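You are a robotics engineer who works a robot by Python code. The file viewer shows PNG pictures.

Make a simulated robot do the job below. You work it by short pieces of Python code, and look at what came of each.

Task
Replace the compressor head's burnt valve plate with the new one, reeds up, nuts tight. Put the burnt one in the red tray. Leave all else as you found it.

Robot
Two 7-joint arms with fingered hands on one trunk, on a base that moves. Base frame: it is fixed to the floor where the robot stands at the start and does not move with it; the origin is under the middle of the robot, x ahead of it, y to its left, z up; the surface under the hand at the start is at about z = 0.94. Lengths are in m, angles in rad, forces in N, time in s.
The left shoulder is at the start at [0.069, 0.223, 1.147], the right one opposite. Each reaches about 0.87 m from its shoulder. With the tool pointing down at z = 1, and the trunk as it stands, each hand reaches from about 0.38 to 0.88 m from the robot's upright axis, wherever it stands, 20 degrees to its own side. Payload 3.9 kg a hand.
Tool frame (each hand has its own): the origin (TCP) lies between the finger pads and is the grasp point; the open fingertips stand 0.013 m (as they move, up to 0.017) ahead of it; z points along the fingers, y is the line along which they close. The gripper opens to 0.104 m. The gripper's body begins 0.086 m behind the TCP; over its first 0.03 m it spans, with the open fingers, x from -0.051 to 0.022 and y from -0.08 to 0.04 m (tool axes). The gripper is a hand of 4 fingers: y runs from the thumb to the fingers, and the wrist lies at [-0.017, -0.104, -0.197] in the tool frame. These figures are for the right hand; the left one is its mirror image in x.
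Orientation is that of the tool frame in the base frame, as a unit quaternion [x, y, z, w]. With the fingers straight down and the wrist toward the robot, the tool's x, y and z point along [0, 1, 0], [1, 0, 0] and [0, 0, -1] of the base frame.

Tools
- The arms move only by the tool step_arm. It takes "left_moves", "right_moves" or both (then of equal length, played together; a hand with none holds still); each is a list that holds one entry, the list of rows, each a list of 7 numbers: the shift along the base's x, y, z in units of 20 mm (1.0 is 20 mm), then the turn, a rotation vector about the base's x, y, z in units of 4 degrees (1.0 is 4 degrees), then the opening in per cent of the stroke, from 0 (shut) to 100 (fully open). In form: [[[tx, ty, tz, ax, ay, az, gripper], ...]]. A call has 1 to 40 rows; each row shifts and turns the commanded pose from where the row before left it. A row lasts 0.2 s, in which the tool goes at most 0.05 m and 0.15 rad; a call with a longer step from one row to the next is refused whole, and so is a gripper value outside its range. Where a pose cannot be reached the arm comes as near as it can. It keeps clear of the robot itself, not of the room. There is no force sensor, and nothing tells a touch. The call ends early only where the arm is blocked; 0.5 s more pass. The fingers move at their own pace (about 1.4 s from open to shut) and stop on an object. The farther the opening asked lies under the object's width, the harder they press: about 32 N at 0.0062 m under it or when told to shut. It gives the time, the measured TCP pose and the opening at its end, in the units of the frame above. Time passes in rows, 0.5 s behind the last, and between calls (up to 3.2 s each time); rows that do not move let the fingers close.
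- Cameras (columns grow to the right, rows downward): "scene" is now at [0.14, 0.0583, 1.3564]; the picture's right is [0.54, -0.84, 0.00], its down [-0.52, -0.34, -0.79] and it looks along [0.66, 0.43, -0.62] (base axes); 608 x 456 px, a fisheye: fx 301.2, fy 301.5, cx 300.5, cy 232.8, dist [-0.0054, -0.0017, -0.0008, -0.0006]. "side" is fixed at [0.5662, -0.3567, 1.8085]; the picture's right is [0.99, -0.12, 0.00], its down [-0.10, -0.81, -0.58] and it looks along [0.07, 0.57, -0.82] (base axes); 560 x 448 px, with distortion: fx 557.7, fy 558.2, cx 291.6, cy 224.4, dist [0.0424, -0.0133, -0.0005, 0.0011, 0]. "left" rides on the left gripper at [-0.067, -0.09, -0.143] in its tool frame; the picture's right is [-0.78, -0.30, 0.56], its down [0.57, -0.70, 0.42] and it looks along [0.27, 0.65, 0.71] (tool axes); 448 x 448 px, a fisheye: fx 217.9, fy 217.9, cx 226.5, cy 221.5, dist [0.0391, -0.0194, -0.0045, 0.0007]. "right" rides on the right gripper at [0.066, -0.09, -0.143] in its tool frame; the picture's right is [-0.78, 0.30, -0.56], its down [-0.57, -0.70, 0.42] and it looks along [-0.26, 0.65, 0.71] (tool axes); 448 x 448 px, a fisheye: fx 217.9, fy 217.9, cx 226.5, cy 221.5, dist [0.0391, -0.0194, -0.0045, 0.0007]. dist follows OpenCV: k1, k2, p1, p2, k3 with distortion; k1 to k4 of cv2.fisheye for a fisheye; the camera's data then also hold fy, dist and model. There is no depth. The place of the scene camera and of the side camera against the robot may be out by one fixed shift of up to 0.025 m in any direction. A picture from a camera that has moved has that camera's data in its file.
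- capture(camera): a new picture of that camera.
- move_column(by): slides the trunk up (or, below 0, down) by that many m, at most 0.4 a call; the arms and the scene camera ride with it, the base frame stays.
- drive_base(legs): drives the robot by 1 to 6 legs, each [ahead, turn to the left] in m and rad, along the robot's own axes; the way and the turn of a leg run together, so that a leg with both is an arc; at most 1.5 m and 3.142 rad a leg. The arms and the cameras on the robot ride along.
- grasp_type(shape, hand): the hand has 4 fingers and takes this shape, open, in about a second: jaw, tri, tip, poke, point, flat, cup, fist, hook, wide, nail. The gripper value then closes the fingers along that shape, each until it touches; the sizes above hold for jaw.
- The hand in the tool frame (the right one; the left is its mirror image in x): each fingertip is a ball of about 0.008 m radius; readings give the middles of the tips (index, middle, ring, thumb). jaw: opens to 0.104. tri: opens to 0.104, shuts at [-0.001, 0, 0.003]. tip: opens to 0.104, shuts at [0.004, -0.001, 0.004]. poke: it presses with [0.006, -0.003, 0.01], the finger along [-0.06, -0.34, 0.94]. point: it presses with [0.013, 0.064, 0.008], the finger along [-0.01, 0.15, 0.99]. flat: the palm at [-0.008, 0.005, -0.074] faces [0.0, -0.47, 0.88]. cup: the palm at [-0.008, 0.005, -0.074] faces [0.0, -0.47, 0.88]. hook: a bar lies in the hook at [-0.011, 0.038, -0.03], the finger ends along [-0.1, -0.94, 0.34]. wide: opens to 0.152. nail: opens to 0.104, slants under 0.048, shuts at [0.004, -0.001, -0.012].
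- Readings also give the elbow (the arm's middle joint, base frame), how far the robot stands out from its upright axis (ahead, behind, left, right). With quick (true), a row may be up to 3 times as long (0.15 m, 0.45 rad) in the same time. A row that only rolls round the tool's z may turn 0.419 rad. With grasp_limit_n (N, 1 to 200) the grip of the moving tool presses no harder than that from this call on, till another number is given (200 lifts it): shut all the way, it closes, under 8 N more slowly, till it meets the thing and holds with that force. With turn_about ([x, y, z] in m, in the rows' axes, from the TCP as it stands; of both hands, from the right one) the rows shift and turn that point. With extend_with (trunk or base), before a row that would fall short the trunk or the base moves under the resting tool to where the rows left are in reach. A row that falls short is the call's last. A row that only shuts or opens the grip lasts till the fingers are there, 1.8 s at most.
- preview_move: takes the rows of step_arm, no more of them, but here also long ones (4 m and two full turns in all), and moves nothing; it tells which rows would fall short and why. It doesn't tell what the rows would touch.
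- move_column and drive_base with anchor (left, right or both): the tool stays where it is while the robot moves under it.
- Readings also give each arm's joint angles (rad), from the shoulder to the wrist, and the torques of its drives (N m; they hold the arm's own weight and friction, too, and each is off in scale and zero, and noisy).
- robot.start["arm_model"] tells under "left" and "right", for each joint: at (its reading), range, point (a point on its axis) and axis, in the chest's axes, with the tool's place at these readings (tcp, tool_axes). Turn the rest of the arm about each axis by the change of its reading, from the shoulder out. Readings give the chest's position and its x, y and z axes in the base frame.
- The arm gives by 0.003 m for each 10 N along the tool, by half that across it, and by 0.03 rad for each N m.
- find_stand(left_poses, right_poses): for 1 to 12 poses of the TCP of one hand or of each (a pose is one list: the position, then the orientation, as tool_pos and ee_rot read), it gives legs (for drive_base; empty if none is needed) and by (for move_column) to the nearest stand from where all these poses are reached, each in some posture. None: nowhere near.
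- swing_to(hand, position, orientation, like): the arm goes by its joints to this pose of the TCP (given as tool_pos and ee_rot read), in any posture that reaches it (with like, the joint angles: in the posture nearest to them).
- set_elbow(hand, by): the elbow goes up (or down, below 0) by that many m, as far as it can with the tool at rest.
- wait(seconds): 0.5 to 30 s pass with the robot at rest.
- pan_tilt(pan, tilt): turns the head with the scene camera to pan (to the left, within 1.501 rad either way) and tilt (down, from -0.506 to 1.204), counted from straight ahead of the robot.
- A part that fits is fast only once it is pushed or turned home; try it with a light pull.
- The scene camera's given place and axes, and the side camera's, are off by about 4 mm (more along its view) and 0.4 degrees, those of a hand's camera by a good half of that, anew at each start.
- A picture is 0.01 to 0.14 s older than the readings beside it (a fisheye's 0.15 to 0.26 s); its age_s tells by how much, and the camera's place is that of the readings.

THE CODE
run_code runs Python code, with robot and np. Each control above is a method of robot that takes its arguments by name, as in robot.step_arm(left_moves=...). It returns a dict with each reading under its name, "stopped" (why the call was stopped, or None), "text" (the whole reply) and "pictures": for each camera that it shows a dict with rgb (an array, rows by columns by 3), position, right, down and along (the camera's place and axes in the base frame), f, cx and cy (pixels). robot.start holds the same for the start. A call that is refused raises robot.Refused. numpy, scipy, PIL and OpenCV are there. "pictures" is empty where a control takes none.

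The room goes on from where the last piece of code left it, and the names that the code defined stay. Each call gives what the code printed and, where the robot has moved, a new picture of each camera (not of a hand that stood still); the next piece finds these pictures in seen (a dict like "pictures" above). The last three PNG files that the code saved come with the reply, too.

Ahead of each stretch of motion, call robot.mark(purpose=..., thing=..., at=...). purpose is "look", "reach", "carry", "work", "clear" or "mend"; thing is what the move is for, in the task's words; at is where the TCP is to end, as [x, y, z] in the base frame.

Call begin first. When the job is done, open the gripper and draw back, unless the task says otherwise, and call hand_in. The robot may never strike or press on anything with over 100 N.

Request:
begin()

```text
The code runs in /workdir/runs/start0.
clock: 0.0
left_tool_pos: [0.3881, 0.465, 1.1289]
left_ee_rot: [0.707, 0.707, 0.0, 0.001]
left_width: 0.1038
left_shape: jaw
left_fingertips: [[-0.0119, 0.059, 0.0032], [0.0116, 0.0604, 0.0039], [0.0352, 0.0601, 0.0], [-0.0002, -0.0602, 0.001]]
left_joint angles: [-0.03, 1.103, 0.897, 2.246, 1.388, -1.918, 0.302]
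left_joint torques: [4.78, 13.87, 5.77, 1.51, -0.73, 0.72, -0.2]
left_elbow: [0.0819, 0.4917, 1.0381]
right_tool_pos: [0.5944, 0.0026, 1.1781]
right_ee_rot: [0.707, 0.707, 0.0, 0.0]
right_width: 0.1036
right_shape: jaw
right_fingertips: [[0.0111, 0.059, 0.0027], [-0.0113, 0.0601, 0.0046], [-0.0358, 0.0588, 0.0002], [0.0007, -0.06, 0.0009]]
right_joint angles: [1.763, 0.803, -1.037, 1.388, -1.861, 1.595, -2.211]
right_joint torques: [18.36, 5.0, 7.92, -2.56, 0.13, -0.52, 0.04]
right_elbow: [0.3474, -0.3079, 1.2693]
trunk travel left (down, up): [-0.6, 0.34]
robot x, y, heading: [0.0023, 0.0017, 0.001]
stands out: [0.672, 0.235, 0.561, 0.382]
chest position: [0.0013, -0.0007, 1.1466]
chest axes: [[1.0, 0.0, -0.0002], [0.0, 1.0, -0.0001], [0.0002, 0.0001, 1.0]]
head pan, tilt: [0.574, 0.665]
at 0 s; pictures: scene, right, left, side
```

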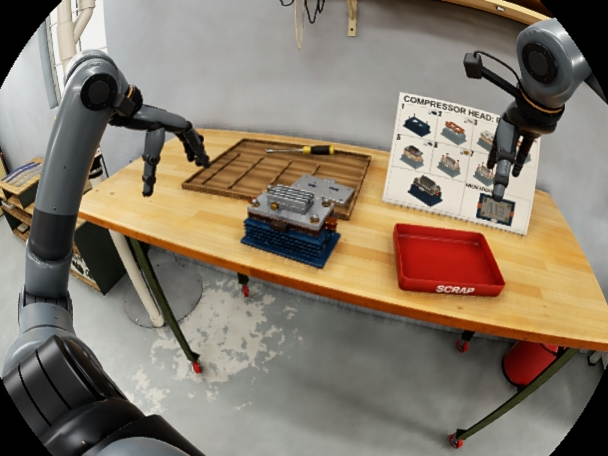

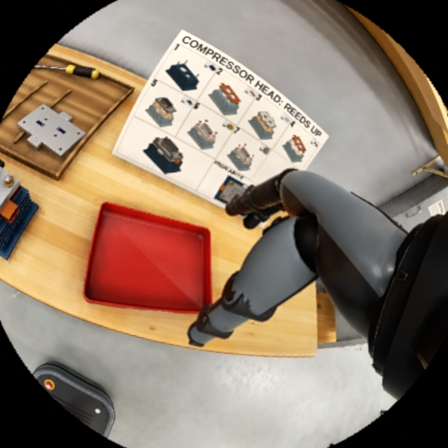

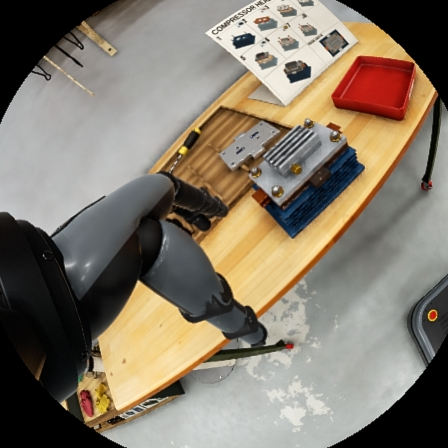

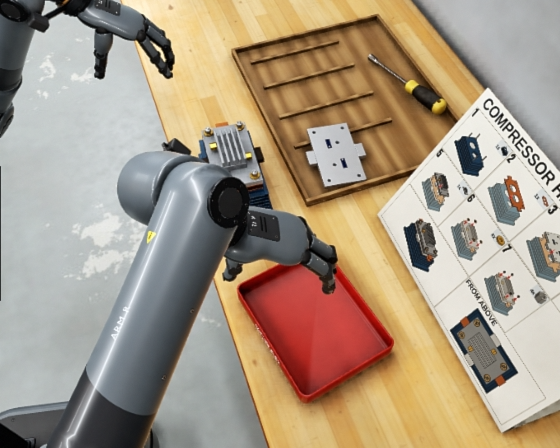

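```python
import numpy as np, cv2, os
from PIL import Image
print(os.getcwd())
print(robot.start.keys())
for k,v in robot.start['pictures'].items():
    print(k,{a:(b if a!='rgb' else b.shape) for a,b in v.items()})
def crop(p,box,s,name):
    im=Image.fromarray(p['rgb']).crop(box)
    im=im.resize((im.width*s,im.height*s),Image.LANCZOS); im.save(name)
P=robot.start['pictures']
crop(P['scene'],(220,160,370,280),7,'a.png')
crop(P['right'],(100,20,340,230),5,'b.png')
crop(P['side'],(370,80,560,440),4,'c.png')
print(robot.start['arm_model'])
```

```text
/workdir/runs/start0
dict_keys(['stopped', 'text', 'clock', 'left_tool_pos', 'left_ee_rot', 'left_width', 'left_shape', 'left_fingertips', 'left_joint angles', 'left_joint torques', 'left_elbow', 'right_tool_pos', 'right_ee_rot', 'right_width', 'right_shape', 'right_fingertips', 'right_joint angles', 'right_joint torques', 'right_elbow', 'trunk travel left (down, up)', 'robot x, y, heading', 'stands out', 'chest position', 'chest axes', 'head pan, tilt', 'pictures', 'arm_model'])
scene {'position': array([0.14  , 0.0583, 1.3564]), 'right': array([ 0.5436, -0.8393,  0.    ]), 'down': array([-0.5176, -0.3352, -0.7872]), 'along': array([ 0.6608,  0.4279, -0.6166]), 'f': 301.2, 'cx': 300.5, 'cy': 232.8, 'fy': 301.5, 'dist': array([-0.0054, -0.0017, -0.0008, -0.0006]), 'model': 'fisheye', 'age_s': 0.204, 'rgb': (456, 608, 3)}
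right {'position': array([0.505 , 0.0669, 1.3203]), 'right': array([ 0.2972, -0.7748,  0.558 ]), 'down': array([-0.7   , -0.5743, -0.4245]), 'along': array([ 0.6494, -0.2644, -0.7131]), 'f': 217.9, 'cx': 226.5, 'cy': 221.5, 'fy': 217.9, 'dist': array([ 0.0391, -0.0194, -0.0045,  0.0007]), 'model': 'fisheye', 'age_s': 0.205, 'rgb': (448, 448, 3)}
left {'position': array([0.2962, 0.4001, 1.2749]), 'right': array([-0.2974, -0.7762, -0.5559]), 'down': array([-0.7011,  0.5728, -0.4247]), 'along': array([ 0.6481,  0.2635, -0.7146]), 'f': 217.9, 'cx': 226.5, 'cy': 221.5, 'fy': 217.9, 'dist': array([ 0.0391, -0.0194, -0.0045,  0.0007]), 'model': 'fisheye', 'age_s': 0.157, 'rgb': (448, 448, 3)}
side {'position': array([ 0.5662, -0.3567,  1.8085]), 'right': array([ 0.9924, -0.123 ,  0.    ]), 'down': array([-0.1006, -0.8117, -0.5753]), 'along': array([ 0.0708,  0.5709, -0.8179]), 'f': 557.7, 'cx': 291.6, 'cy': 224.4, 'fy': 558.2, 'dist': array([ 0.0424, -0.0133, -0.0005,  0.0011,  0.    ]), 'model': 'radial', 'age_s': 0.101, 'rgb': (448, 560, 3)}
{'left': {'at': [-0.02932, 1.10305, 0.89762, 2.24641, 1.38771, -1.91881, 0.30159], 'range': [[-1.15192, 2.96706], [-0.40143, 2.56563], [-2.56563, 2.56563], [0.03491, 2.51327], [-2.86234, 2.86234], [-2.00713, 2.00713], [-3.00197, 3.00197]], 'point': [[0.0698, 0.1534, 0.0001], [0.0692, 0.2229, 0.0001], [0.0674, 0.3003, -0.039], [0.0824, 0.4916, -0.1099], [0.1496, 0.4886, -0.0191], [0.2829, 0.4828, 0.1802], [0.316, 0.4827, 0.1363]], 'axis': [[0.0, -0.9553, -0.2957], [0.9996, 0.0087, -0.0279], [0.0203, -0.8925, 0.4505], [0.7684, -0.2743, -0.5782], [-0.5118, 0.2789, -0.8126], [-0.2378, -0.9549, -0.178], [-0.6014, 0.0009, 0.7989]], 'slides': [False, False, False, False, False, False, False], 'tcp': [0.3872, 0.4658, -0.0164], 'tool_axes': [[0.0005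, 1.0, -0.0007], [1.0, -0.0005, -0.0005], [-0.0005, -0.0007, -1.0]]}, 'right': {'at': [1.76278, 0.80338, -1.0369, 1.38701, -1.86035, 1.59558, -2.21186], 'range': [[-1.15192, 2.96706], [-0.40143, 2.56563], [-2.56563, 2.56563], [0.03491, 2.51327], [-2.86234, 2.86234], [-2.00713, 2.00713], [-3.00197, 3.00197]], 'point': [[0.0698, -0.1537, 0.0001], [0.09, -0.216, 0.0234], [0.1646, -0.2517, 0.0496], [0.3479, -0.3084, 0.1207], [0.4218, -0.238, 0.1692], [0.4895, -0.0155, 0.2275], [0.5227, -0.0154, 0.1836]], 'axis': [[0.0, -0.9554, 0.2954], [0.191, -0.29, -0.9378], [0.8598, -0.4115, 0.3023], [-0.4054, -0.1901, 0.8942], [0.4624, 0.8012, 0.3799], [-0.64, 0.5981, -0.4823], [0.602, 0.0003, -0.7985]], 'slides': [False, False, False, False, False, False, False], 'tcp': [0.594, 0.0014, 0.031], 'tool_axes': [[-0.0001, 1.0, 0.0003], [1.0, 0.0001, 0.0002], [0.0002, 0.0003, -1.0]]}}
at 0 s; pictures: a.png, b.png, c.png
```

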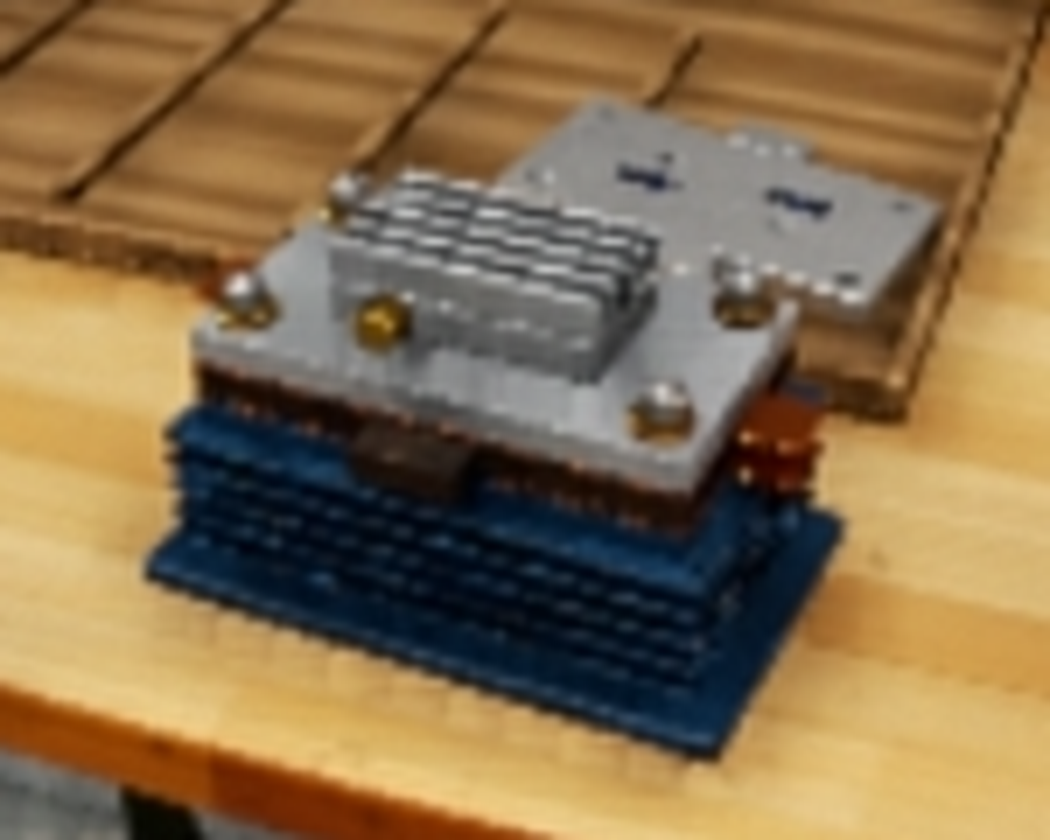

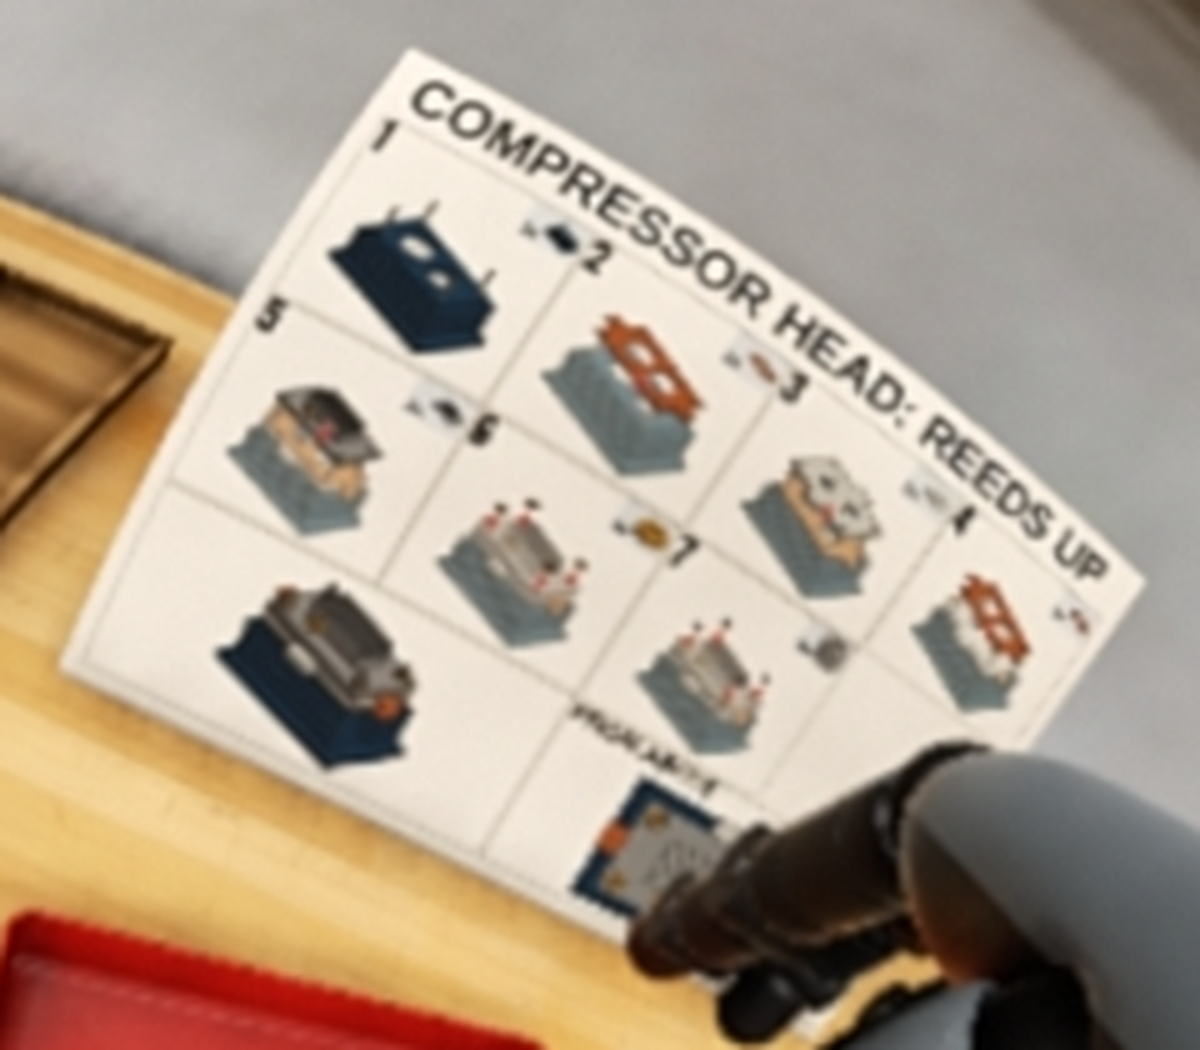

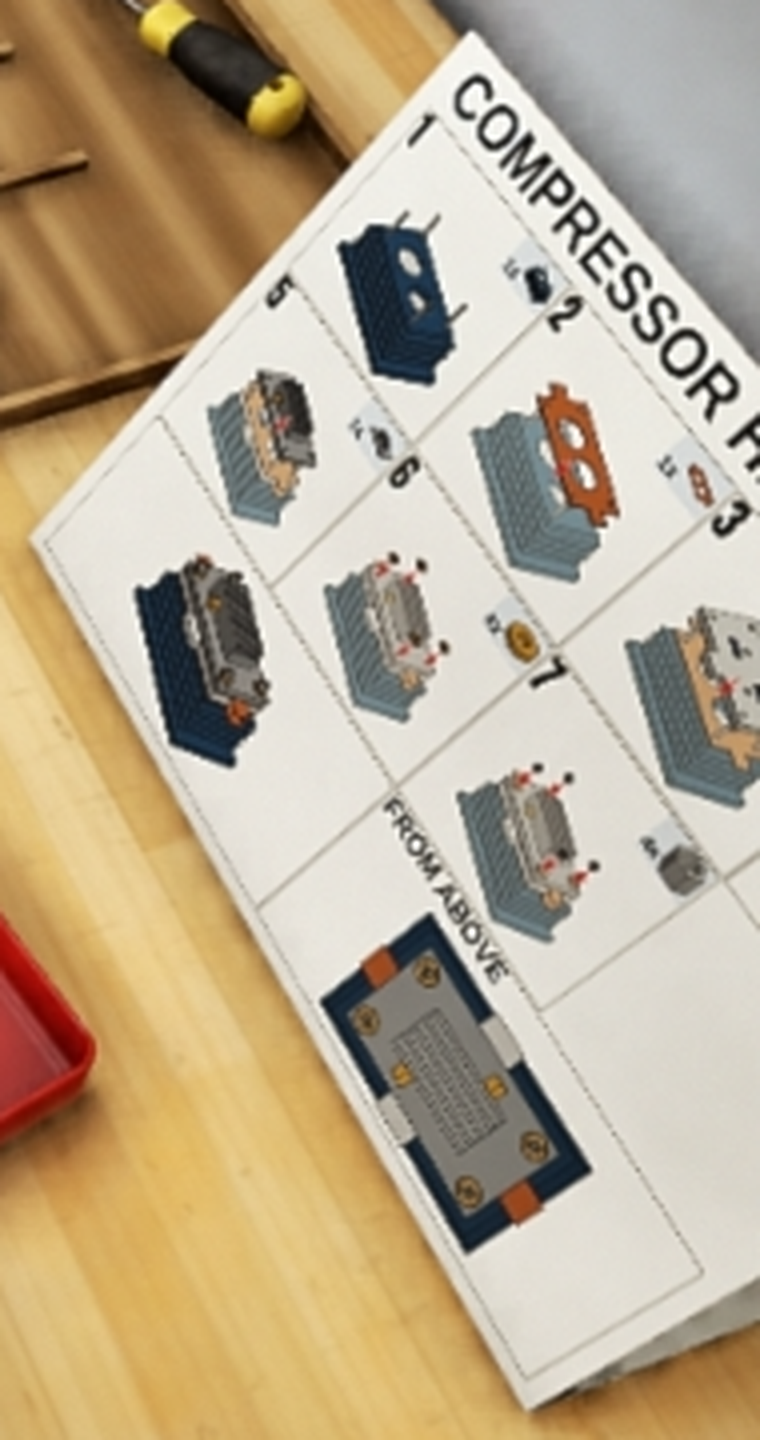

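```python
crop(P['side'],(170,100,290,220),8,'a.png')
crop(P['side'],(220,0,470,220),5,'b.png')
crop(P['left'],(200,100,380,250),6,'c.png')
```

```text
at 0 s; pictures: a.png, b.png, c.png
```

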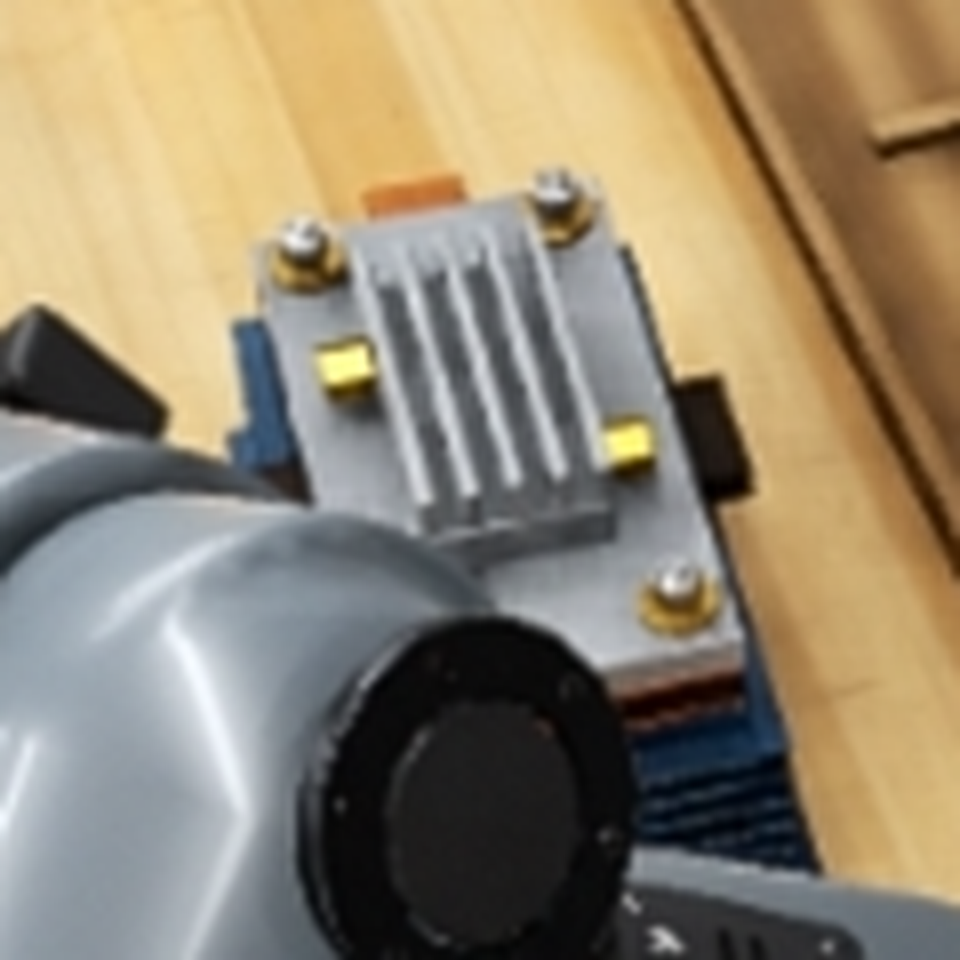

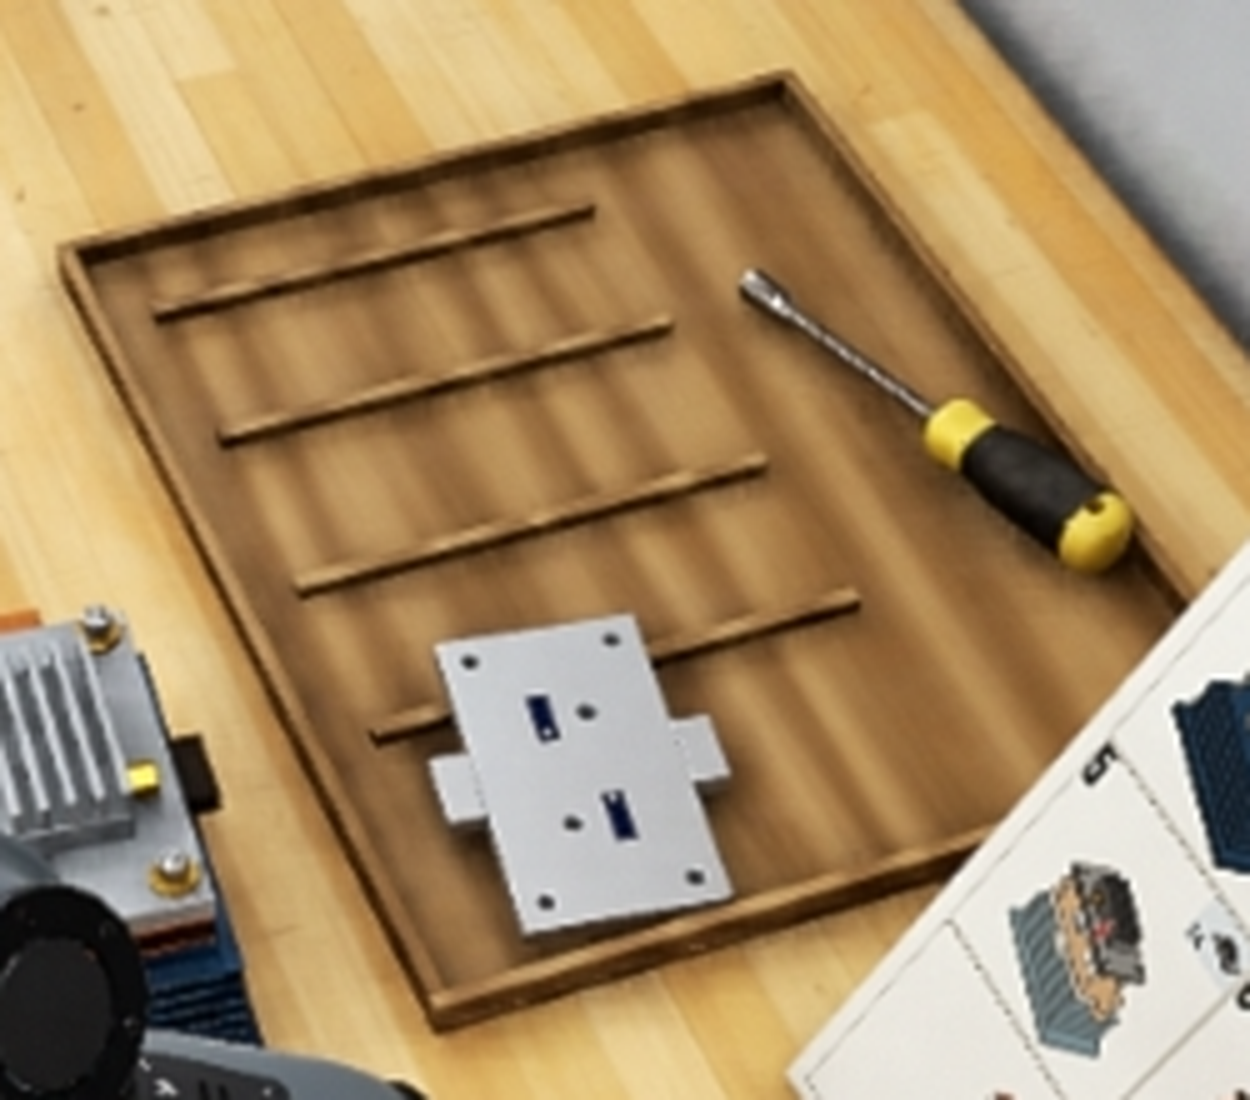

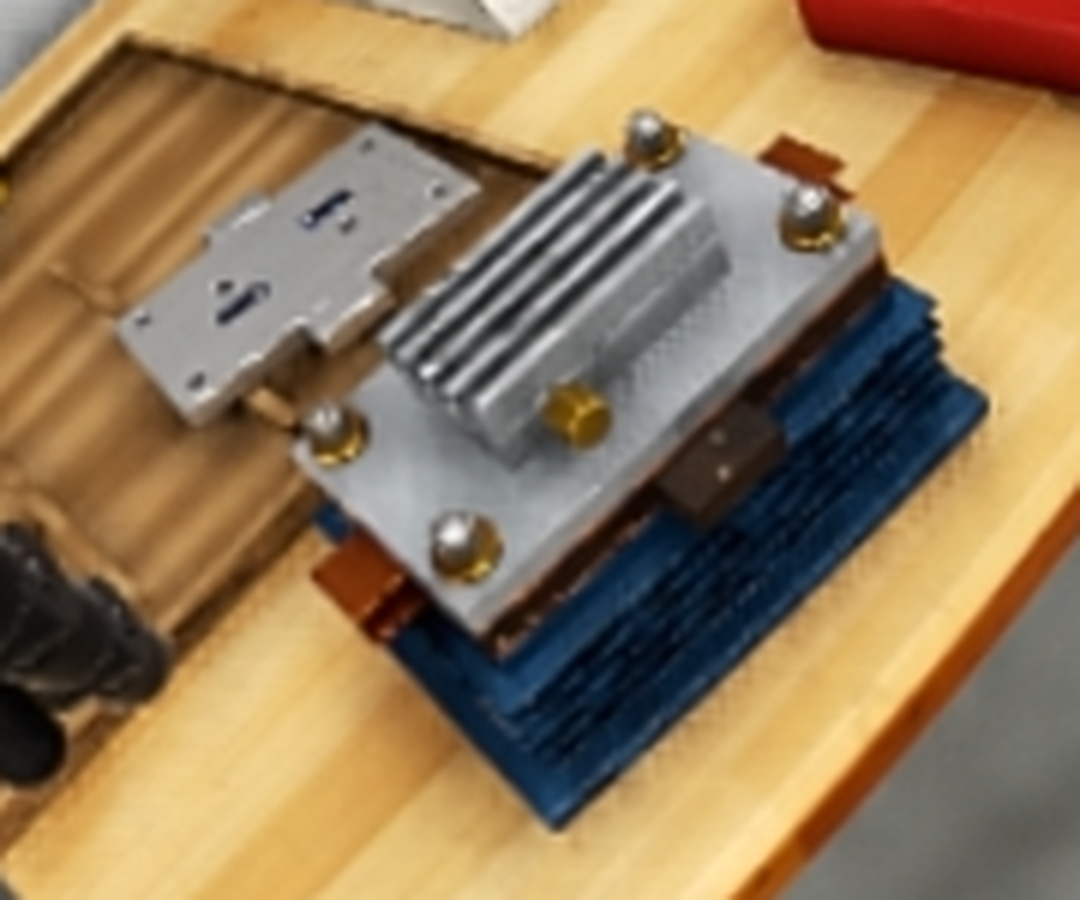

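```python
from scipy.spatial.transform import Rotation as Rot
from scipy.optimize import least_squares
np.set_printoptions(precision=4,suppress=True,linewidth=160)
def Kof(p): return np.array([[p['f'],0,p['cx']],[0,p.get('fy',p['f']),p['cy']],[0,0,1.]])
def Rof(p):
    R=np.array([p['right'],p['down'],p['along']],float)
    u,s,vt=np.linalg.svd(R); return u@vt
def ray(p,uv):
    uv=np.array(uv,float).reshape(-1,1,2)
    if p['model']=='fisheye':
        k=np.array(p['dist']); x=(uv[:,0,0]-p['cx'])/p['f']; y=(uv[:,0,1]-p['cy'])/p['fy']
        rd=np.hypot(x,y); th=rd.copy()
        for _ in range(30):
            th=rd/(1+k[0]*th**2+k[1]*th**4+k[2]*th**6+k[3]*th**8)
        d=np.stack([np.sin(th)*x/np.maximum(rd,1e-9),np.sin(th)*y/np.maximum(rd,1e-9),np.cos(th)],1)
    else:
        n=cv2.undistortPoints(uv,Kof(p),np.array(p['dist'],float)).reshape(-1,2)
        d=np.c_[n,np.ones(len(n))]
    d=d@Rof(p); d/=np.linalg.norm(d,axis=1,keepdims=True)
    return d[0] if len(d)==1 else d
def proj(p,X):
    X=np.array(X,float); one=X.ndim==1; X=X.reshape(-1,3)
    c=(X-p['position'])@Rof(p).T
    if p['model']=='fisheye':
        k=p['dist']; r=np.hypot(c[:,0],c[:,1]); th=np.arctan2(r,c[:,2])
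        rd=th*(1+k[0]*th**2+k[1]*th**4+k[2]*th**6+k[3]*th**8)
        uv=np.stack([p['cx']+p['f']*rd*c[:,0]/np.maximum(r,1e-12),p['cy']+p['fy']*rd*c[:,1]/np.maximum(r,1e-12)],1)
    else:
        uv=cv2.projectPoints(c.reshape(-1,1,3),np.zeros(3),np.zeros(3),Kof(p),np.array(p['dist'],float))[0].reshape(-1,2)
    return uv[0] if one else uv
def onz(p,uv,z):
    d=ray(p,uv); o=np.array(p['position']); return o+d*((z-o[2])/d[...,2])[...,None]
def tri(obs):
    A=np.zeros((3,3)); b=np.zeros(3)
    for p,uv in obs:
        d=ray(p,uv); M=np.eye(3)-np.outer(d,d); A+=M; b+=M@p['position']
    X=np.linalg.solve(A,b)
    return X,[np.round(proj(p,X)-uv,1) for p,uv in obs]
def un(box,s,x,y): return (box[0]+(x+.5)/s-.5, box[1]+(y+.5)/s-.5)
sc=lambda x,y:(P['scene'],un((220,160),7,x,y))
sd=lambda x,y:(P['side'],un((170,100),8,x,y))
sd2=lambda x,y:(P['side'],un((220,0),5,x,y))
lf=lambda x,y:(P['left'],un((200,100),6,x,y))
print('nut near-left',tri([sc(240,288),sd(302,238),lf(455,532)]))
print('nut far-left',tri([sc(347,188),sd(555,187),lf(322,422)]))
print('nut far-right',tri([sc(738,275),sd(680,580),lf(647,127)]))
print('nut near-right',tri([sc(661,398),lf(808,203)]))
print('new plate holes')
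print(tri([sc(540,178),sd2(469,662),lf(196,381)]))
print(tri([sc(604,113),sd2(611,639),lf(143,320)]))
print(tri([sc(902,207),sd2(695,877),lf(367,146)]))
print(tri([sc(847,279),sd2(546,902),lf(437,190)]))
```

```text
nut near-left (array([0.4996, 0.4005, 1.0525]), [array([-1.1, -0. ]), array([-0.7,  2.5]), array([-2.9, -1.9])])
nut far-left (array([0.5599, 0.4108, 1.0513]), [array([-1.3,  0.3]), array([-0.5,  2.7]), array([-2.7, -2. ])])
nut far-right (array([0.5788, 0.289 , 1.0505]), [array([-1.2,  0.9]), array([-0.7,  1.9]), array([-2.4, -2.2])])
nut near-right (array([0.5206, 0.2778, 1.0466]), [array([-0.8,  1.4]), array([-0.9, -1.7])])
new plate holes
(array([0.7102, 0.4433, 0.9754]), [array([-1.3, -0. ]), array([-0.2,  2.6]), array([-1.5, -1.3])])
(array([0.7697, 0.4501, 0.9744]), [array([-0.5,  0.2]), array([-0.6,  2.5]), array([-1.9, -0.9])])
(array([0.7826, 0.3273, 0.9654]), [array([-1., -0.]), array([-0.4,  2.5]), array([-1.3, -1. ])])
(array([0.723 , 0.3215, 0.9667]), [array([-1.3, -0.3]), array([-0.2,  2.2]), array([-0.9, -1. ])])
at 0 s; pictures: none, as the robot has not moved
```

```python
AM=robot.start['arm_model']
def rodr(a,t): return Rot.from_rotvec(np.array(a)/np.linalg.norm(a)*t).as_matrix()
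def fk(hand,q,full=False):
    m=AM[hand]; R=np.eye(3); t=np.zeros(3); pts=[]; axs=[]
    for i in range(7):
        a=np.array(m['axis'][i]); p=np.array(m['point'][i])
        pts.append(R@p+t); axs.append(R@a)
        a=a/np.linalg.norm(a); th=q[i]-m['at'][i]
        Kx=np.array([[0,-a[2],a[1]],[a[2],0,-a[0]],[-a[1],a[0],0]])
        Ri=np.eye(3)+np.sin(th)*Kx+(1-np.cos(th))*Kx@Kx
        t=R@(p-Ri@p)+t; R=R@Ri
    tcp=R@np.array(m['tcp'])+t; Rt=R@np.array(m['tool_axes']).T
    return (tcp,Rt,np.array(pts),np.array(axs)) if full else (tcp,Rt)
def ik(hand,pos,Rt,q0,iters=60,center=0.02):
    rng=np.array(AM[hand]['range']); q=np.array(q0,float); mid=rng.mean(1); half=(rng[:,1]-rng[:,0])/2
    for it in range(iters):
        tcp,R,pts,axs=fk(hand,q,True)
        e=np.r_[pos-tcp,0.3*Rot.from_matrix(Rt@R.T).as_rotvec()]
        J=np.r_[np.cross(axs,tcp-pts).T,0.3*axs.T]
        s=(q-mid)/half
        w=1/(1+30*np.maximum(np.abs(s)-0.8,0)**2*25)
        Jw=J*w
        dq=w*(Jw.T@np.linalg.solve(Jw@Jw.T+1e-4*np.eye(6),e))
        N=np.eye(7)-np.linalg.pinv(J)@J
        if it<iters-10: dq+=N@(-center*5*s**5)
        n=np.abs(dq).max()
        if n>0.3: dq*=0.3/n
        q=np.clip(q+dq,rng[:,0]+0.03,rng[:,1]-0.03)
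        if np.linalg.norm(e)<1e-4 and it>15: break
    tcp,R=fk(hand,q)
    return q,np.linalg.norm(pos-tcp),np.linalg.norm(Rot.from_matrix(Rt@R.T).as_rotvec())
R0=np.array([[0,1,0],[1,0,0],[0,0,-1.]]).T
def Rz(deg): return Rot.from_euler('z',deg,degrees=True).as_matrix()
def Rdown(deg): return Rz(deg)@R0
chest=np.array([0.0013,-0.0007,1.1466])
def rollrange(hand,pos,q0):
    q,e1,e2=ik(hand,pos,Rdown(0),q0,100)
    out=[]
    for sg in (-1,1):
        qq=q.copy(); a=0
        while abs(a)<400:
            q2,e1,e2=ik(hand,pos,Rdown(a+sg*10),qq,40)
            if e1>0.002 or e2>0.01 or np.abs(q2-qq).max()>0.8: break
            qq=q2;a+=sg*10
        out.append(a)
    return out
for hand in ('left','right'):
  for dz in (0,0.1,0.2):
    for p in ([0.5,0.4,1.045],[0.58,0.29,1.045]):
        print(hand,dz,p,rollrange(hand,np.array(p)-chest-[0,0,dz],AM[hand]['at']))
```

```text
left 0 [0.5, 0.4, 1.045] [-190, 140]
left 0 [0.58, 0.29, 1.045] [-190, 150]
left 0.1 [0.5, 0.4, 1.045] [-200, 140]
left 0.1 [0.58, 0.29, 1.045] [-200, 110]
left 0.2 [0.5, 0.4, 1.045] [-200, 210]
left 0.2 [0.58, 0.29, 1.045] [-200, 180]
right 0 [0.5, 0.4, 1.045] [0, 0]
right 0 [0.58, 0.29, 1.045] [0, 40]
right 0.1 [0.5, 0.4, 1.045] [0, 0]
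right 0.1 [0.58, 0.29, 1.045] [0, 40]
right 0.2 [0.5, 0.4, 1.045] [0, 0]
right 0.2 [0.58, 0.29, 1.045] [0, 40]
at 0 s; pictures: none, as the robot has not moved
```

```python
S=robot.start
p0=np.array(S['left_tool_pos'])
d=(np.array([0.5,0.4,1.045])-p0)/0.02
for sg in (1,-1):
    rows=[[*d,0,0,0,50]]+[[0,0,0,0,0,sg*5,50]]*16
    r=robot.preview_move(left_moves=[rows])
    print(r['text'])
```

```text
left hand would fall short: row 9, 10, 11, 12, 13, 14, 15, 16, 17 (row 9: joint 3, 7 at its end (1 is at the shoulder); short by 0.001 m and 0.087 rad; another posture of the arm reaches the last pose; with extend_with the robot looks for a place from which the rows are in reach)
left fingertips at the last pose, as now bent (base frame): [[0.537, 0.354, 1.044], [0.552, 0.371, 1.043], [0.568, 0.389, 1.047], [0.453, 0.439, 1.046]]
left hand would fall short: row 12, 13, 14, 15, 16, 17 (row 12: joint 6, 7 at its end (1 is at the shoulder); short by 0.002 m and 0.349 rad; another posture of the arm reaches the last pose; with extend_with the robot looks for a place from which the rows are in reach)
left fingertips at the last pose, as now bent (base frame): [[0.552, 0.43, 1.044], [0.538, 0.448, 1.043], [0.523, 0.466, 1.047], [0.453, 0.362, 1.046]]
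at 0 s; pictures: scene, side
```

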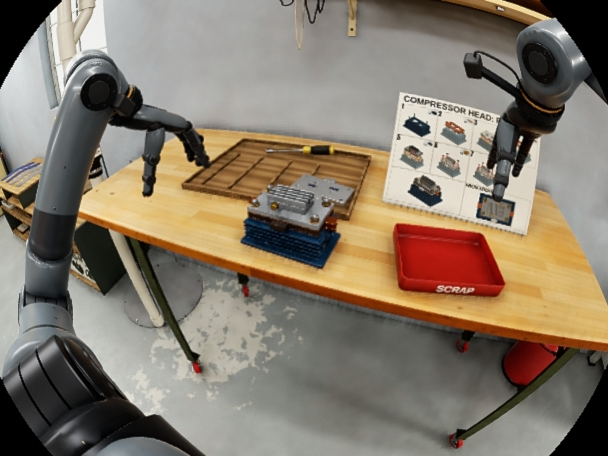

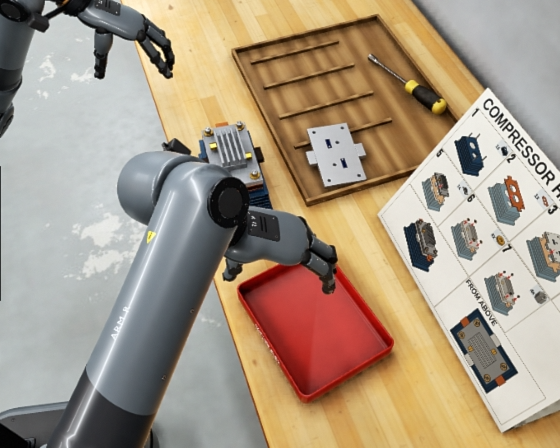

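```python
crop(P['scene'],(170,120,390,230),5,'a.png')
crop(P['scene'],(370,80,560,310),5,'b.png')
crop(P['right'],(0,30,230,330),4,'c.png')
def stand_T(x,y,hd,dz=0):
    return np.array([x,y,1.1466+dz]),Rz(hd)
def rollrange2(hand,pos,st):
    c,Rc=st; pl=Rc.T@(np.array(pos)-c)
    return rollrange(hand,pl,AM[hand]['at'])
nuts0=[[0.5,0.4,1.045],[0.56,0.41,1.045],[0.58,0.29,1.045],[0.52,0.278,1.045]]
for (x,y,hd,dz) in [(0,0,0,0.0),(0.087,0.05,30,0),(0.087,0.05,30,0.1),(0.13,0.075,25,0.1),(0.12,0.12,15,0.1)]:
    st=stand_T(x,y,hd,dz)
    print((x,y,hd,dz),[rollrange2('left',n,st) for n in nuts0],rollrange2('right',[0.54,0.345,1.06],st))
```

```text
(0, 0, 0, 0.0) [[-190, 140], [-130, 160], [-190, 150], [-210, 140]] [0, 0]
(0.087, 0.05, 30, 0) [[-230, 130], [-160, 130], [-170, 120], [-240, 120]] [-120, 50]
(0.087, 0.05, 30, 0.1) [[-240, 130], [-220, 60], [-230, 120], [-250, 110]] [-310, 50]
(0.13, 0.075, 25, 0.1) [[-250, 130], [-240, 130], [-250, 120], [-260, 110]] [-400, 60]
(0.12, 0.12, 15, 0.1) [[-20, 50], [-240, 130], [-250, 120], [-260, 0]] [-400, 60]
at 0 s; pictures: a.png, b.png, c.png
```

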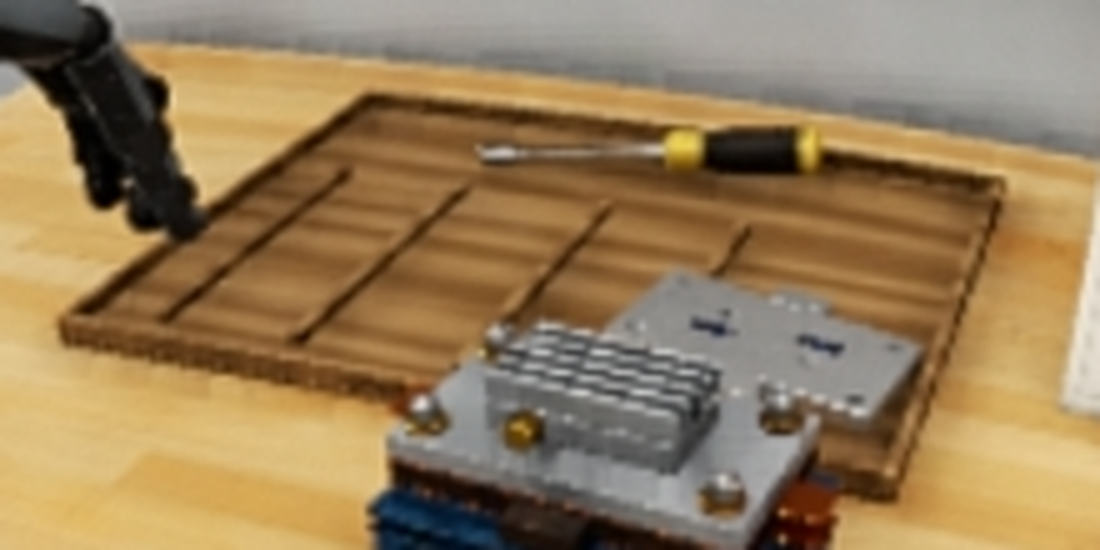

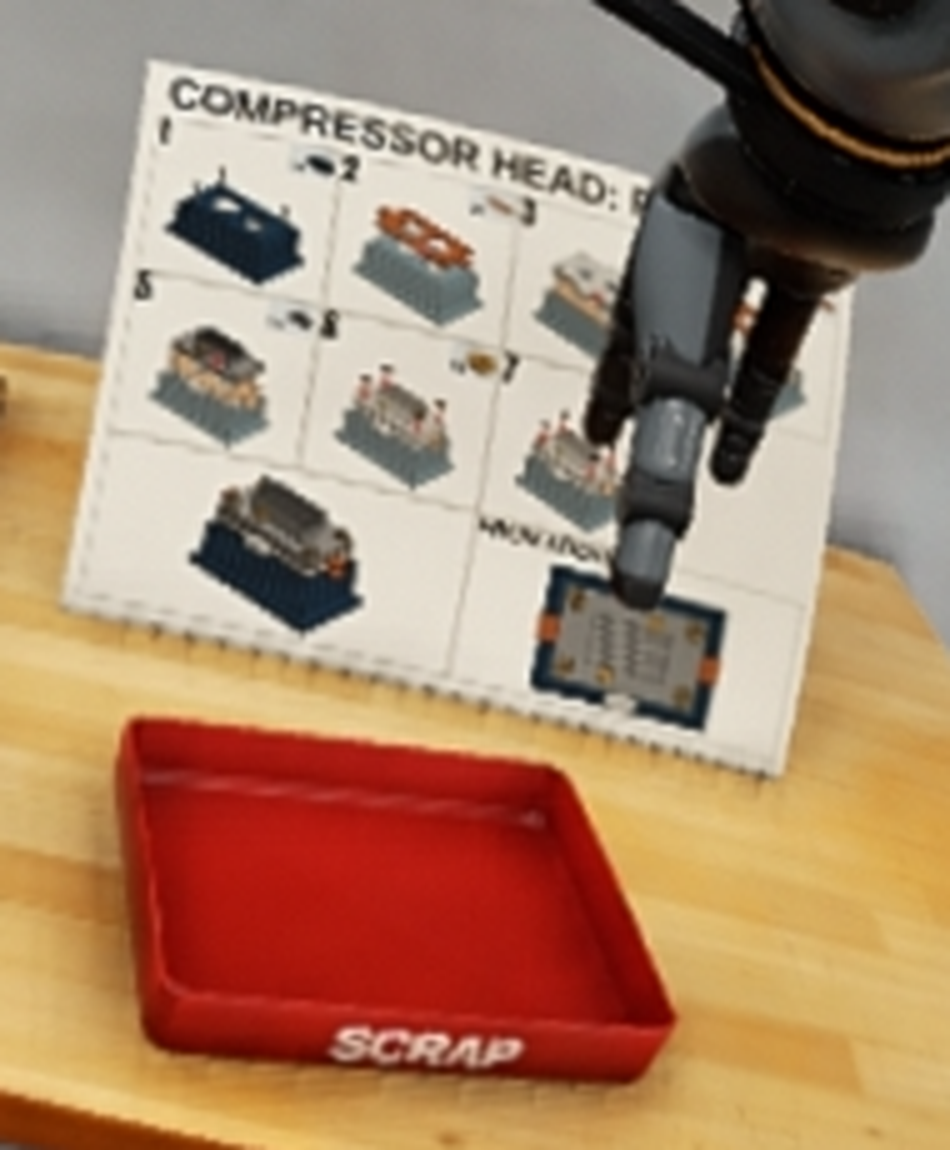

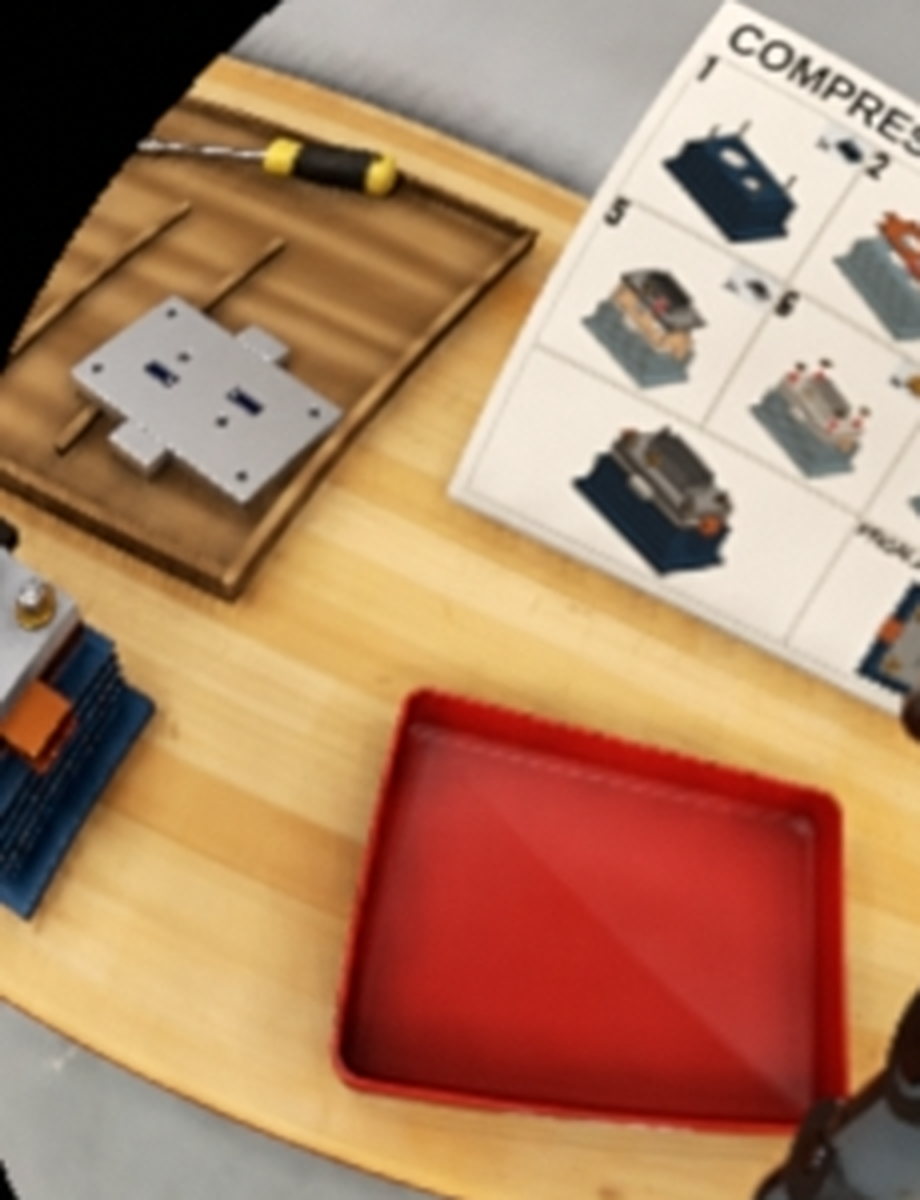

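```python
U=lambda cam,box,s:(lambda x,y:(cam,un(box,s,x,y)))
a_sc=U('scene',(220,160),7); a_sd=U('side',(170,100),8); a_sd2=U('side',(220,0),5); a_lf=U('left',(200,100),6)
b_sc=U('scene',(170,120),5); c_sc=U('scene',(370,80),5); c_rt=U('right',(0,30),4); b_rt=U('right',(100,20),5); c_sd=U('side',(370,80),4)
pts={
'nNL':[a_sc(240,288),a_sd(302,238),a_lf(455,532)],
'nFL':[a_sc(347,188),a_sd(555,187),a_lf(322,422)],
'nFR':[a_sc(738,275),a_sd(680,580),a_lf(647,127),c_rt(33,592)],
'nNR':[a_sc(661,398),a_lf(808,203)],
'hNL':[a_sc(540,178),a_sd2(469,662),a_lf(196,381),c_rt(97,369)],
'hFL':[a_sc(604,113),a_sd2(611,639),a_lf(143,320),c_rt(171,314)],
'hFR':[a_sc(902,207),a_sd2(695,877),a_lf(367,146),c_rt(314,413)],
'hNR':[a_sc(847,279),a_sd2(546,902),a_lf(437,190),c_rt(241,476)],
'trayFR':[b_sc(1003,180),c_rt(536,232),a_lf(128,33)],
'trayNRb':[b_sc(893,499),c_rt(231,602),a_sd2(438,1033)],
'trayNL':[b_sc(60,320),a_sd2(58,248)],
'trayFL':[b_sc(366,92),a_sd2(790,68)],
'rib1far':[b_sc(748,224),a_sd2(857,596),c_rt(282,241)],
'rib2far':[b_sc(608,202),a_sd2(765,460),c_rt(188,205)],
'rib1near':[a_sd2(373,735),c_rt(59,447)],
'rib3near':[a_sd2(220,435),b_sc(293,338)],
'rib4near':[a_sd2(156,314),b_sc(162,318)],
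'sheetTL':[c_sc(149,60),b_rt(412,47),c_sd(473,30)],
'sheetBL':[c_sc(62,606),b_rt(60,665),c_sd(29,541),a_lf(514,38)],
'sheetBR':[c_sc(782,775),c_sd(531,1411)],
'drv_collar':[b_sc(684,150),a_sd2(958,433),c_rt(283,157)],
'drv_cap':[b_sc(810,151),a_sd2(1095,533),c_rt(381,174)],
'drv_sock':[b_sc(495,153),a_sd2(762,288)],
'baseNR':[a_sc(718,760),a_lf(988,410),c_rt(28,918)],
'baseNL':[a_sc(146,575),a_lf(557,830)],
}
names=list(pts); cams=['scene','side','left','right']
def adj(p,d):
    q=dict(p); q['position']=np.array(p['position'])+d[:3]
    R=Rof(p)@Rot.from_rotvec(d[3:]).as_matrix().T
    q['right'],q['down'],q['along']=R; return q
X0=np.array([tri([(P[c],uv) for c,uv in pts[n]])[0] for n in names])
def res(x):
    D=x[:24].reshape(4,6); X=x[24:].reshape(-1,3); C={c:adj(P[c],D[i]) for i,c in enumerate(cams)}
    r=[]
    for n,Xi in zip(names,X):
        for c,uv in pts[n]: r+=list((proj(C[c],Xi)-uv)/0.4)
    r+=list(D[0,:3]/0.015)+list(D[1,:3]/0.015)+list(D[2,:3]/0.002)+list(D[3,:3]/0.002)
    r+=list(D[0,3:]/0.006)+list(D[1,3:]/0.006)+list(D[2,3:]/0.004)+list(D[3,3:]/0.004)
    return np.array(r)
o=least_squares(res,np.r_[np.zeros(24),X0.ravel()],loss='soft_l1')
D0=o.x[:24].reshape(4,6); print(D0, np.sqrt(np.mean(o.fun**2)))
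W=dict(zip(names,o.x[24:].reshape(-1,3)))
for n in names: print(n,W[n])
```

```text
[[-0.0005 -0.0018 -0.013  -0.002  -0.009   0.0051]
 [ 0.0013 -0.0041 -0.0112 -0.0018 -0.0028  0.0025]
 [ 0.0005  0.0004 -0.0003 -0.0016  0.002  -0.0008]
 [-0.0005 -0.0003  0.0007  0.0045  0.0025 -0.0011]] 0.5475585707731626
nNL [0.5027 0.399  1.0416]
nFL [0.5629 0.4094 1.0413]
nFR [0.5822 0.2855 1.0409]
nNR [0.5223 0.276  1.04  ]
hNL [0.713  0.4419 0.9662]
hFL [0.7726 0.4484 0.9658]
hFR [0.7855 0.3252 0.9575]
hNR [0.7256 0.319  0.9585]
trayFR [1.0403 0.3648 0.9589]
trayNRb [0.6767 0.2726 0.9436]
trayNL [0.5607 0.7356 0.9589]
trayFL [0.9295 0.833  0.9576]
rib1far [0.8838 0.4725 0.9535]
rib2far [0.8624 0.5617 0.9526]
rib1near [0.6699 0.4176 0.9548]
rib3near [0.6246 0.6065 0.9524]
rib4near [0.6028 0.6932 0.9512]
sheetTL [0.9518 0.2709 1.2075]
sheetBL [0.8054 0.2358 0.9444]
sheetBR [ 0.9044 -0.1744  0.9446]
drv_collar [0.947  0.558  0.9618]
drv_cap [0.9877 0.4853 0.9654]
drv_sock [0.8826 0.6701 0.9573]
baseNR [0.5034 0.2439 0.9446]
baseNL [0.4743 0.4233 0.947 ]
at 0 s; pictures: none, as the robot has not moved
```

```python
from scipy.spatial.transform import Slerp
CMD={h:[np.array(S[h+'_tool_pos'],float),Rot.from_quat(S[h+'_ee_rot']).as_matrix(),100.] for h in ('left','right')}
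LAST=dict(S); LOG=[]
def yawof(R): 
    y=R[:,1]; return np.degrees(np.arctan2(y[1],y[0]))
def show(r,hands=('left',),tq=False):
    for h in hands:
        R=Rot.from_quat(r[h+'_ee_rot']).as_matrix()
        er=np.degrees(Rot.from_matrix(R@CMD[h][1].T).as_rotvec())
        print(h,'pos',np.array(r[h+'_tool_pos']),'err mm',np.round((np.array(r[h+'_tool_pos'])-CMD[h][0])*1e3,1),'yaw %.1f'%yawof(R),'rot err',np.round(er,2),'w',r[h+'_width'],'t',r['clock'],'stop',r['stopped'])
        if tq: print('   q',r[h+'_joint angles'],'tq',r[h+'_joint torques'],'tips',r[h+'_fingertips'])
def rows_from(hand,poses):
    p,R,g=CMD[hand]; rows=[]
    for (p2,R2,g2) in poses:
        rows.append([*((np.array(p2)-p)/0.02),*(np.degrees(Rot.from_matrix(R2@R.T).as_rotvec())/4),float(np.clip(g2,0,100))])
        p,R=np.array(p2,float),R2
    return [[float(v) for v in r] for r in rows]
def run(left=None,right=None,**kw):
    global LAST
    n=max(len(left or []),len(right or [])); args={}
    for h,ps in (('left',left),('right',right)):
        if ps:
            ps=list(ps)+[ps[-1]]*(n-len(ps)); args[h+'_moves']=[rows_from(h,ps)]
    r=robot.step_arm(**args,**kw)
    for h,ps in (('left',left),('right',right)):
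        if ps: CMD[h]=[np.array(ps[-1][0],float),ps[-1][1],ps[-1][2]]
    LAST=r; LOG.append(r)
    if r['stopped']: print('STOPPED',r['stopped'],r['text'])
    return r
def prev(left=None,right=None):
    args={h+'_moves':[rows_from(h,ps)] for h,ps in (('left',left),('right',right)) if ps}
    return robot.preview_move(**args)['text']
def seg(a,b,v=0.035,w=0.13,n=None,ease=True):
    p1,R1,g1=a; p2,R2,g2=b; p1=np.array(p1,float); p2=np.array(p2,float)
    rv=Rot.from_matrix(R2@R1.T).as_rotvec()
    k=1.5 if ease else 1
    if n is None: n=max(1,int(np.ceil(k*max(np.linalg.norm(p2-p1)/v,np.linalg.norm(rv)/w)-1e-9)))
    out=[]
    for i in range(1,n+1):
        s=i/n; s=3*s*s-2*s**3 if ease else s
        out.append((p1+(p2-p1)*s,Rot.from_rotvec(rv*s).as_matrix()@R1,g1+(g2-g1)*s))
    return out
def cap(c):
    return robot.capture(camera=c)['pictures'][c]
robot.mark(purpose='reach',thing='near left nut',at=[0.5027,0.399,1.035])
r=robot.grasp_type(shape='nail',hand='left'); print(r['text'])
tgt=(np.array([0.5027,0.399,1.095]),Rdown(-30),25)
r=run(left=seg(CMD['left'],tgt)); show(r,tq=True); print(r['text'])
```

```text
clock: 0.9
left_tool_pos: [0.388, 0.465, 1.129]
left_ee_rot: [0.707, 0.707, 0.001, 0.0]
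left_width: 0.0983
left_shape: nail
left_fingertips: [[-0.012, 0.0588, 0.0029], [0.0112, -0.0037, -0.0409], [0.0301, -0.0085, -0.0493], [-0.0002, -0.0602, 0.001]]
left_joint angles: [-0.03, 1.103, 0.897, 2.246, 1.388, -1.918, 0.302]
left_joint torques: [4.78, 13.87, 5.29, 1.24, -0.69, 0.67, -0.16]
left_elbow: [0.0819, 0.4917, 1.0381]
right_tool_pos: [0.5943, 0.0027, 1.1782]
right_ee_rot: [0.707, 0.707, 0.0, 0.0]
right_width: 0.1036
right_shape: jaw
right_fingertips: [[0.0111, 0.059, 0.0027], [-0.0113, 0.0601, 0.0046], [-0.0358, 0.0588, 0.0002], [0.0007, -0.06, 0.0009]]
right_joint angles: [1.763, 0.803, -1.037, 1.388, -1.861, 1.595, -2.211]
right_joint torques: [18.38, 5.2, 7.82, -2.66, 0.1, -0.54, 0.08]
right_elbow: [0.3474, -0.3079, 1.2693]
trunk travel left (down, up): [-0.6, 0.34]
robot x, y, heading: [0.0023, 0.0017, 0.001]
stands out: [0.672, 0.235, 0.561, 0.382]
chest position: [0.0012, -0.0007, 1.1466]
chest axes: [[1.0, 0.0, -0.0001], [0.0, 1.0, -0.0001], [0.0001, 0.0001, 1.0]]
head pan, tilt: [0.574, 0.665]
left pos [0.5017 0.3986 1.0959] err mm [-1.  -0.4  0.9] yaw -30.0 rot err [-0.02  0.26  0.  ] w 0.03 t 2.8 stop None
   q [0.208, 1.323, 0.382, 1.977, 1.616, -1.557, -0.061] tq [8.17, 13.42, 8.4, 1.5, -0.75, 0.74, -0.15] tips [[-0.0092, 0.0159, -0.0145], [0.0115, -0.0032, -0.0474], [0.03, -0.0074, -0.056], [-0.0009, -0.0191, -0.0153]]
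clock: 2.8
left_tool_pos: [0.5017, 0.3986, 1.0959]
left_ee_rot: [0.866, 0.5, -0.002, -0.001]
left_width: 0.03
left_shape: nail
left_fingertips: [[-0.0092, 0.0159, -0.0145], [0.0115, -0.0032, -0.0474], [0.03, -0.0074, -0.056], [-0.0009, -0.0191, -0.0153]]
left_joint angles: [0.208, 1.323, 0.382, 1.977, 1.616, -1.557, -0.061]
left_joint torques: [8.17, 13.42, 8.4, 1.5, -0.75, 0.74, -0.15]
left_elbow: [0.129, 0.5059, 1.0962]
right_tool_pos: [0.5946, 0.0028, 1.178]
right_ee_rot: [0.707, 0.707, 0.0, 0.0]
right_width: 0.1036
right_shape: jaw
right_fingertips: [[0.0111, 0.059, 0.0027], [-0.0113, 0.0601, 0.0046], [-0.0358, 0.0588, 0.0002], [0.0007, -0.06, 0.0009]]
right_joint angles: [1.763, 0.803, -1.038, 1.388, -1.861, 1.595, -2.211]
right_joint torques: [18.22, 4.73, 8.03, -2.9, 0.16, -0.54, 0.08]
right_elbow: [0.3474, -0.3079, 1.2693]
left joints allow a turn about the tool's z of: [1.396, -1.92]
trunk travel left (down, up): [-0.6, 0.34]
robot x, y, heading: [0.0023, 0.0017, 0.001]
stands out: [0.672, 0.235, 0.575, 0.382]
chest position: [0.0008, -0.0001, 1.1479]
chest axes: [[1.0, 0.0, -0.0002], [0.0, 1.0, -0.0002], [0.0002, 0.0002, 1.0]]
head pan, tilt: [0.574, 0.665]
at 3 s; pictures: scene, left, side
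```

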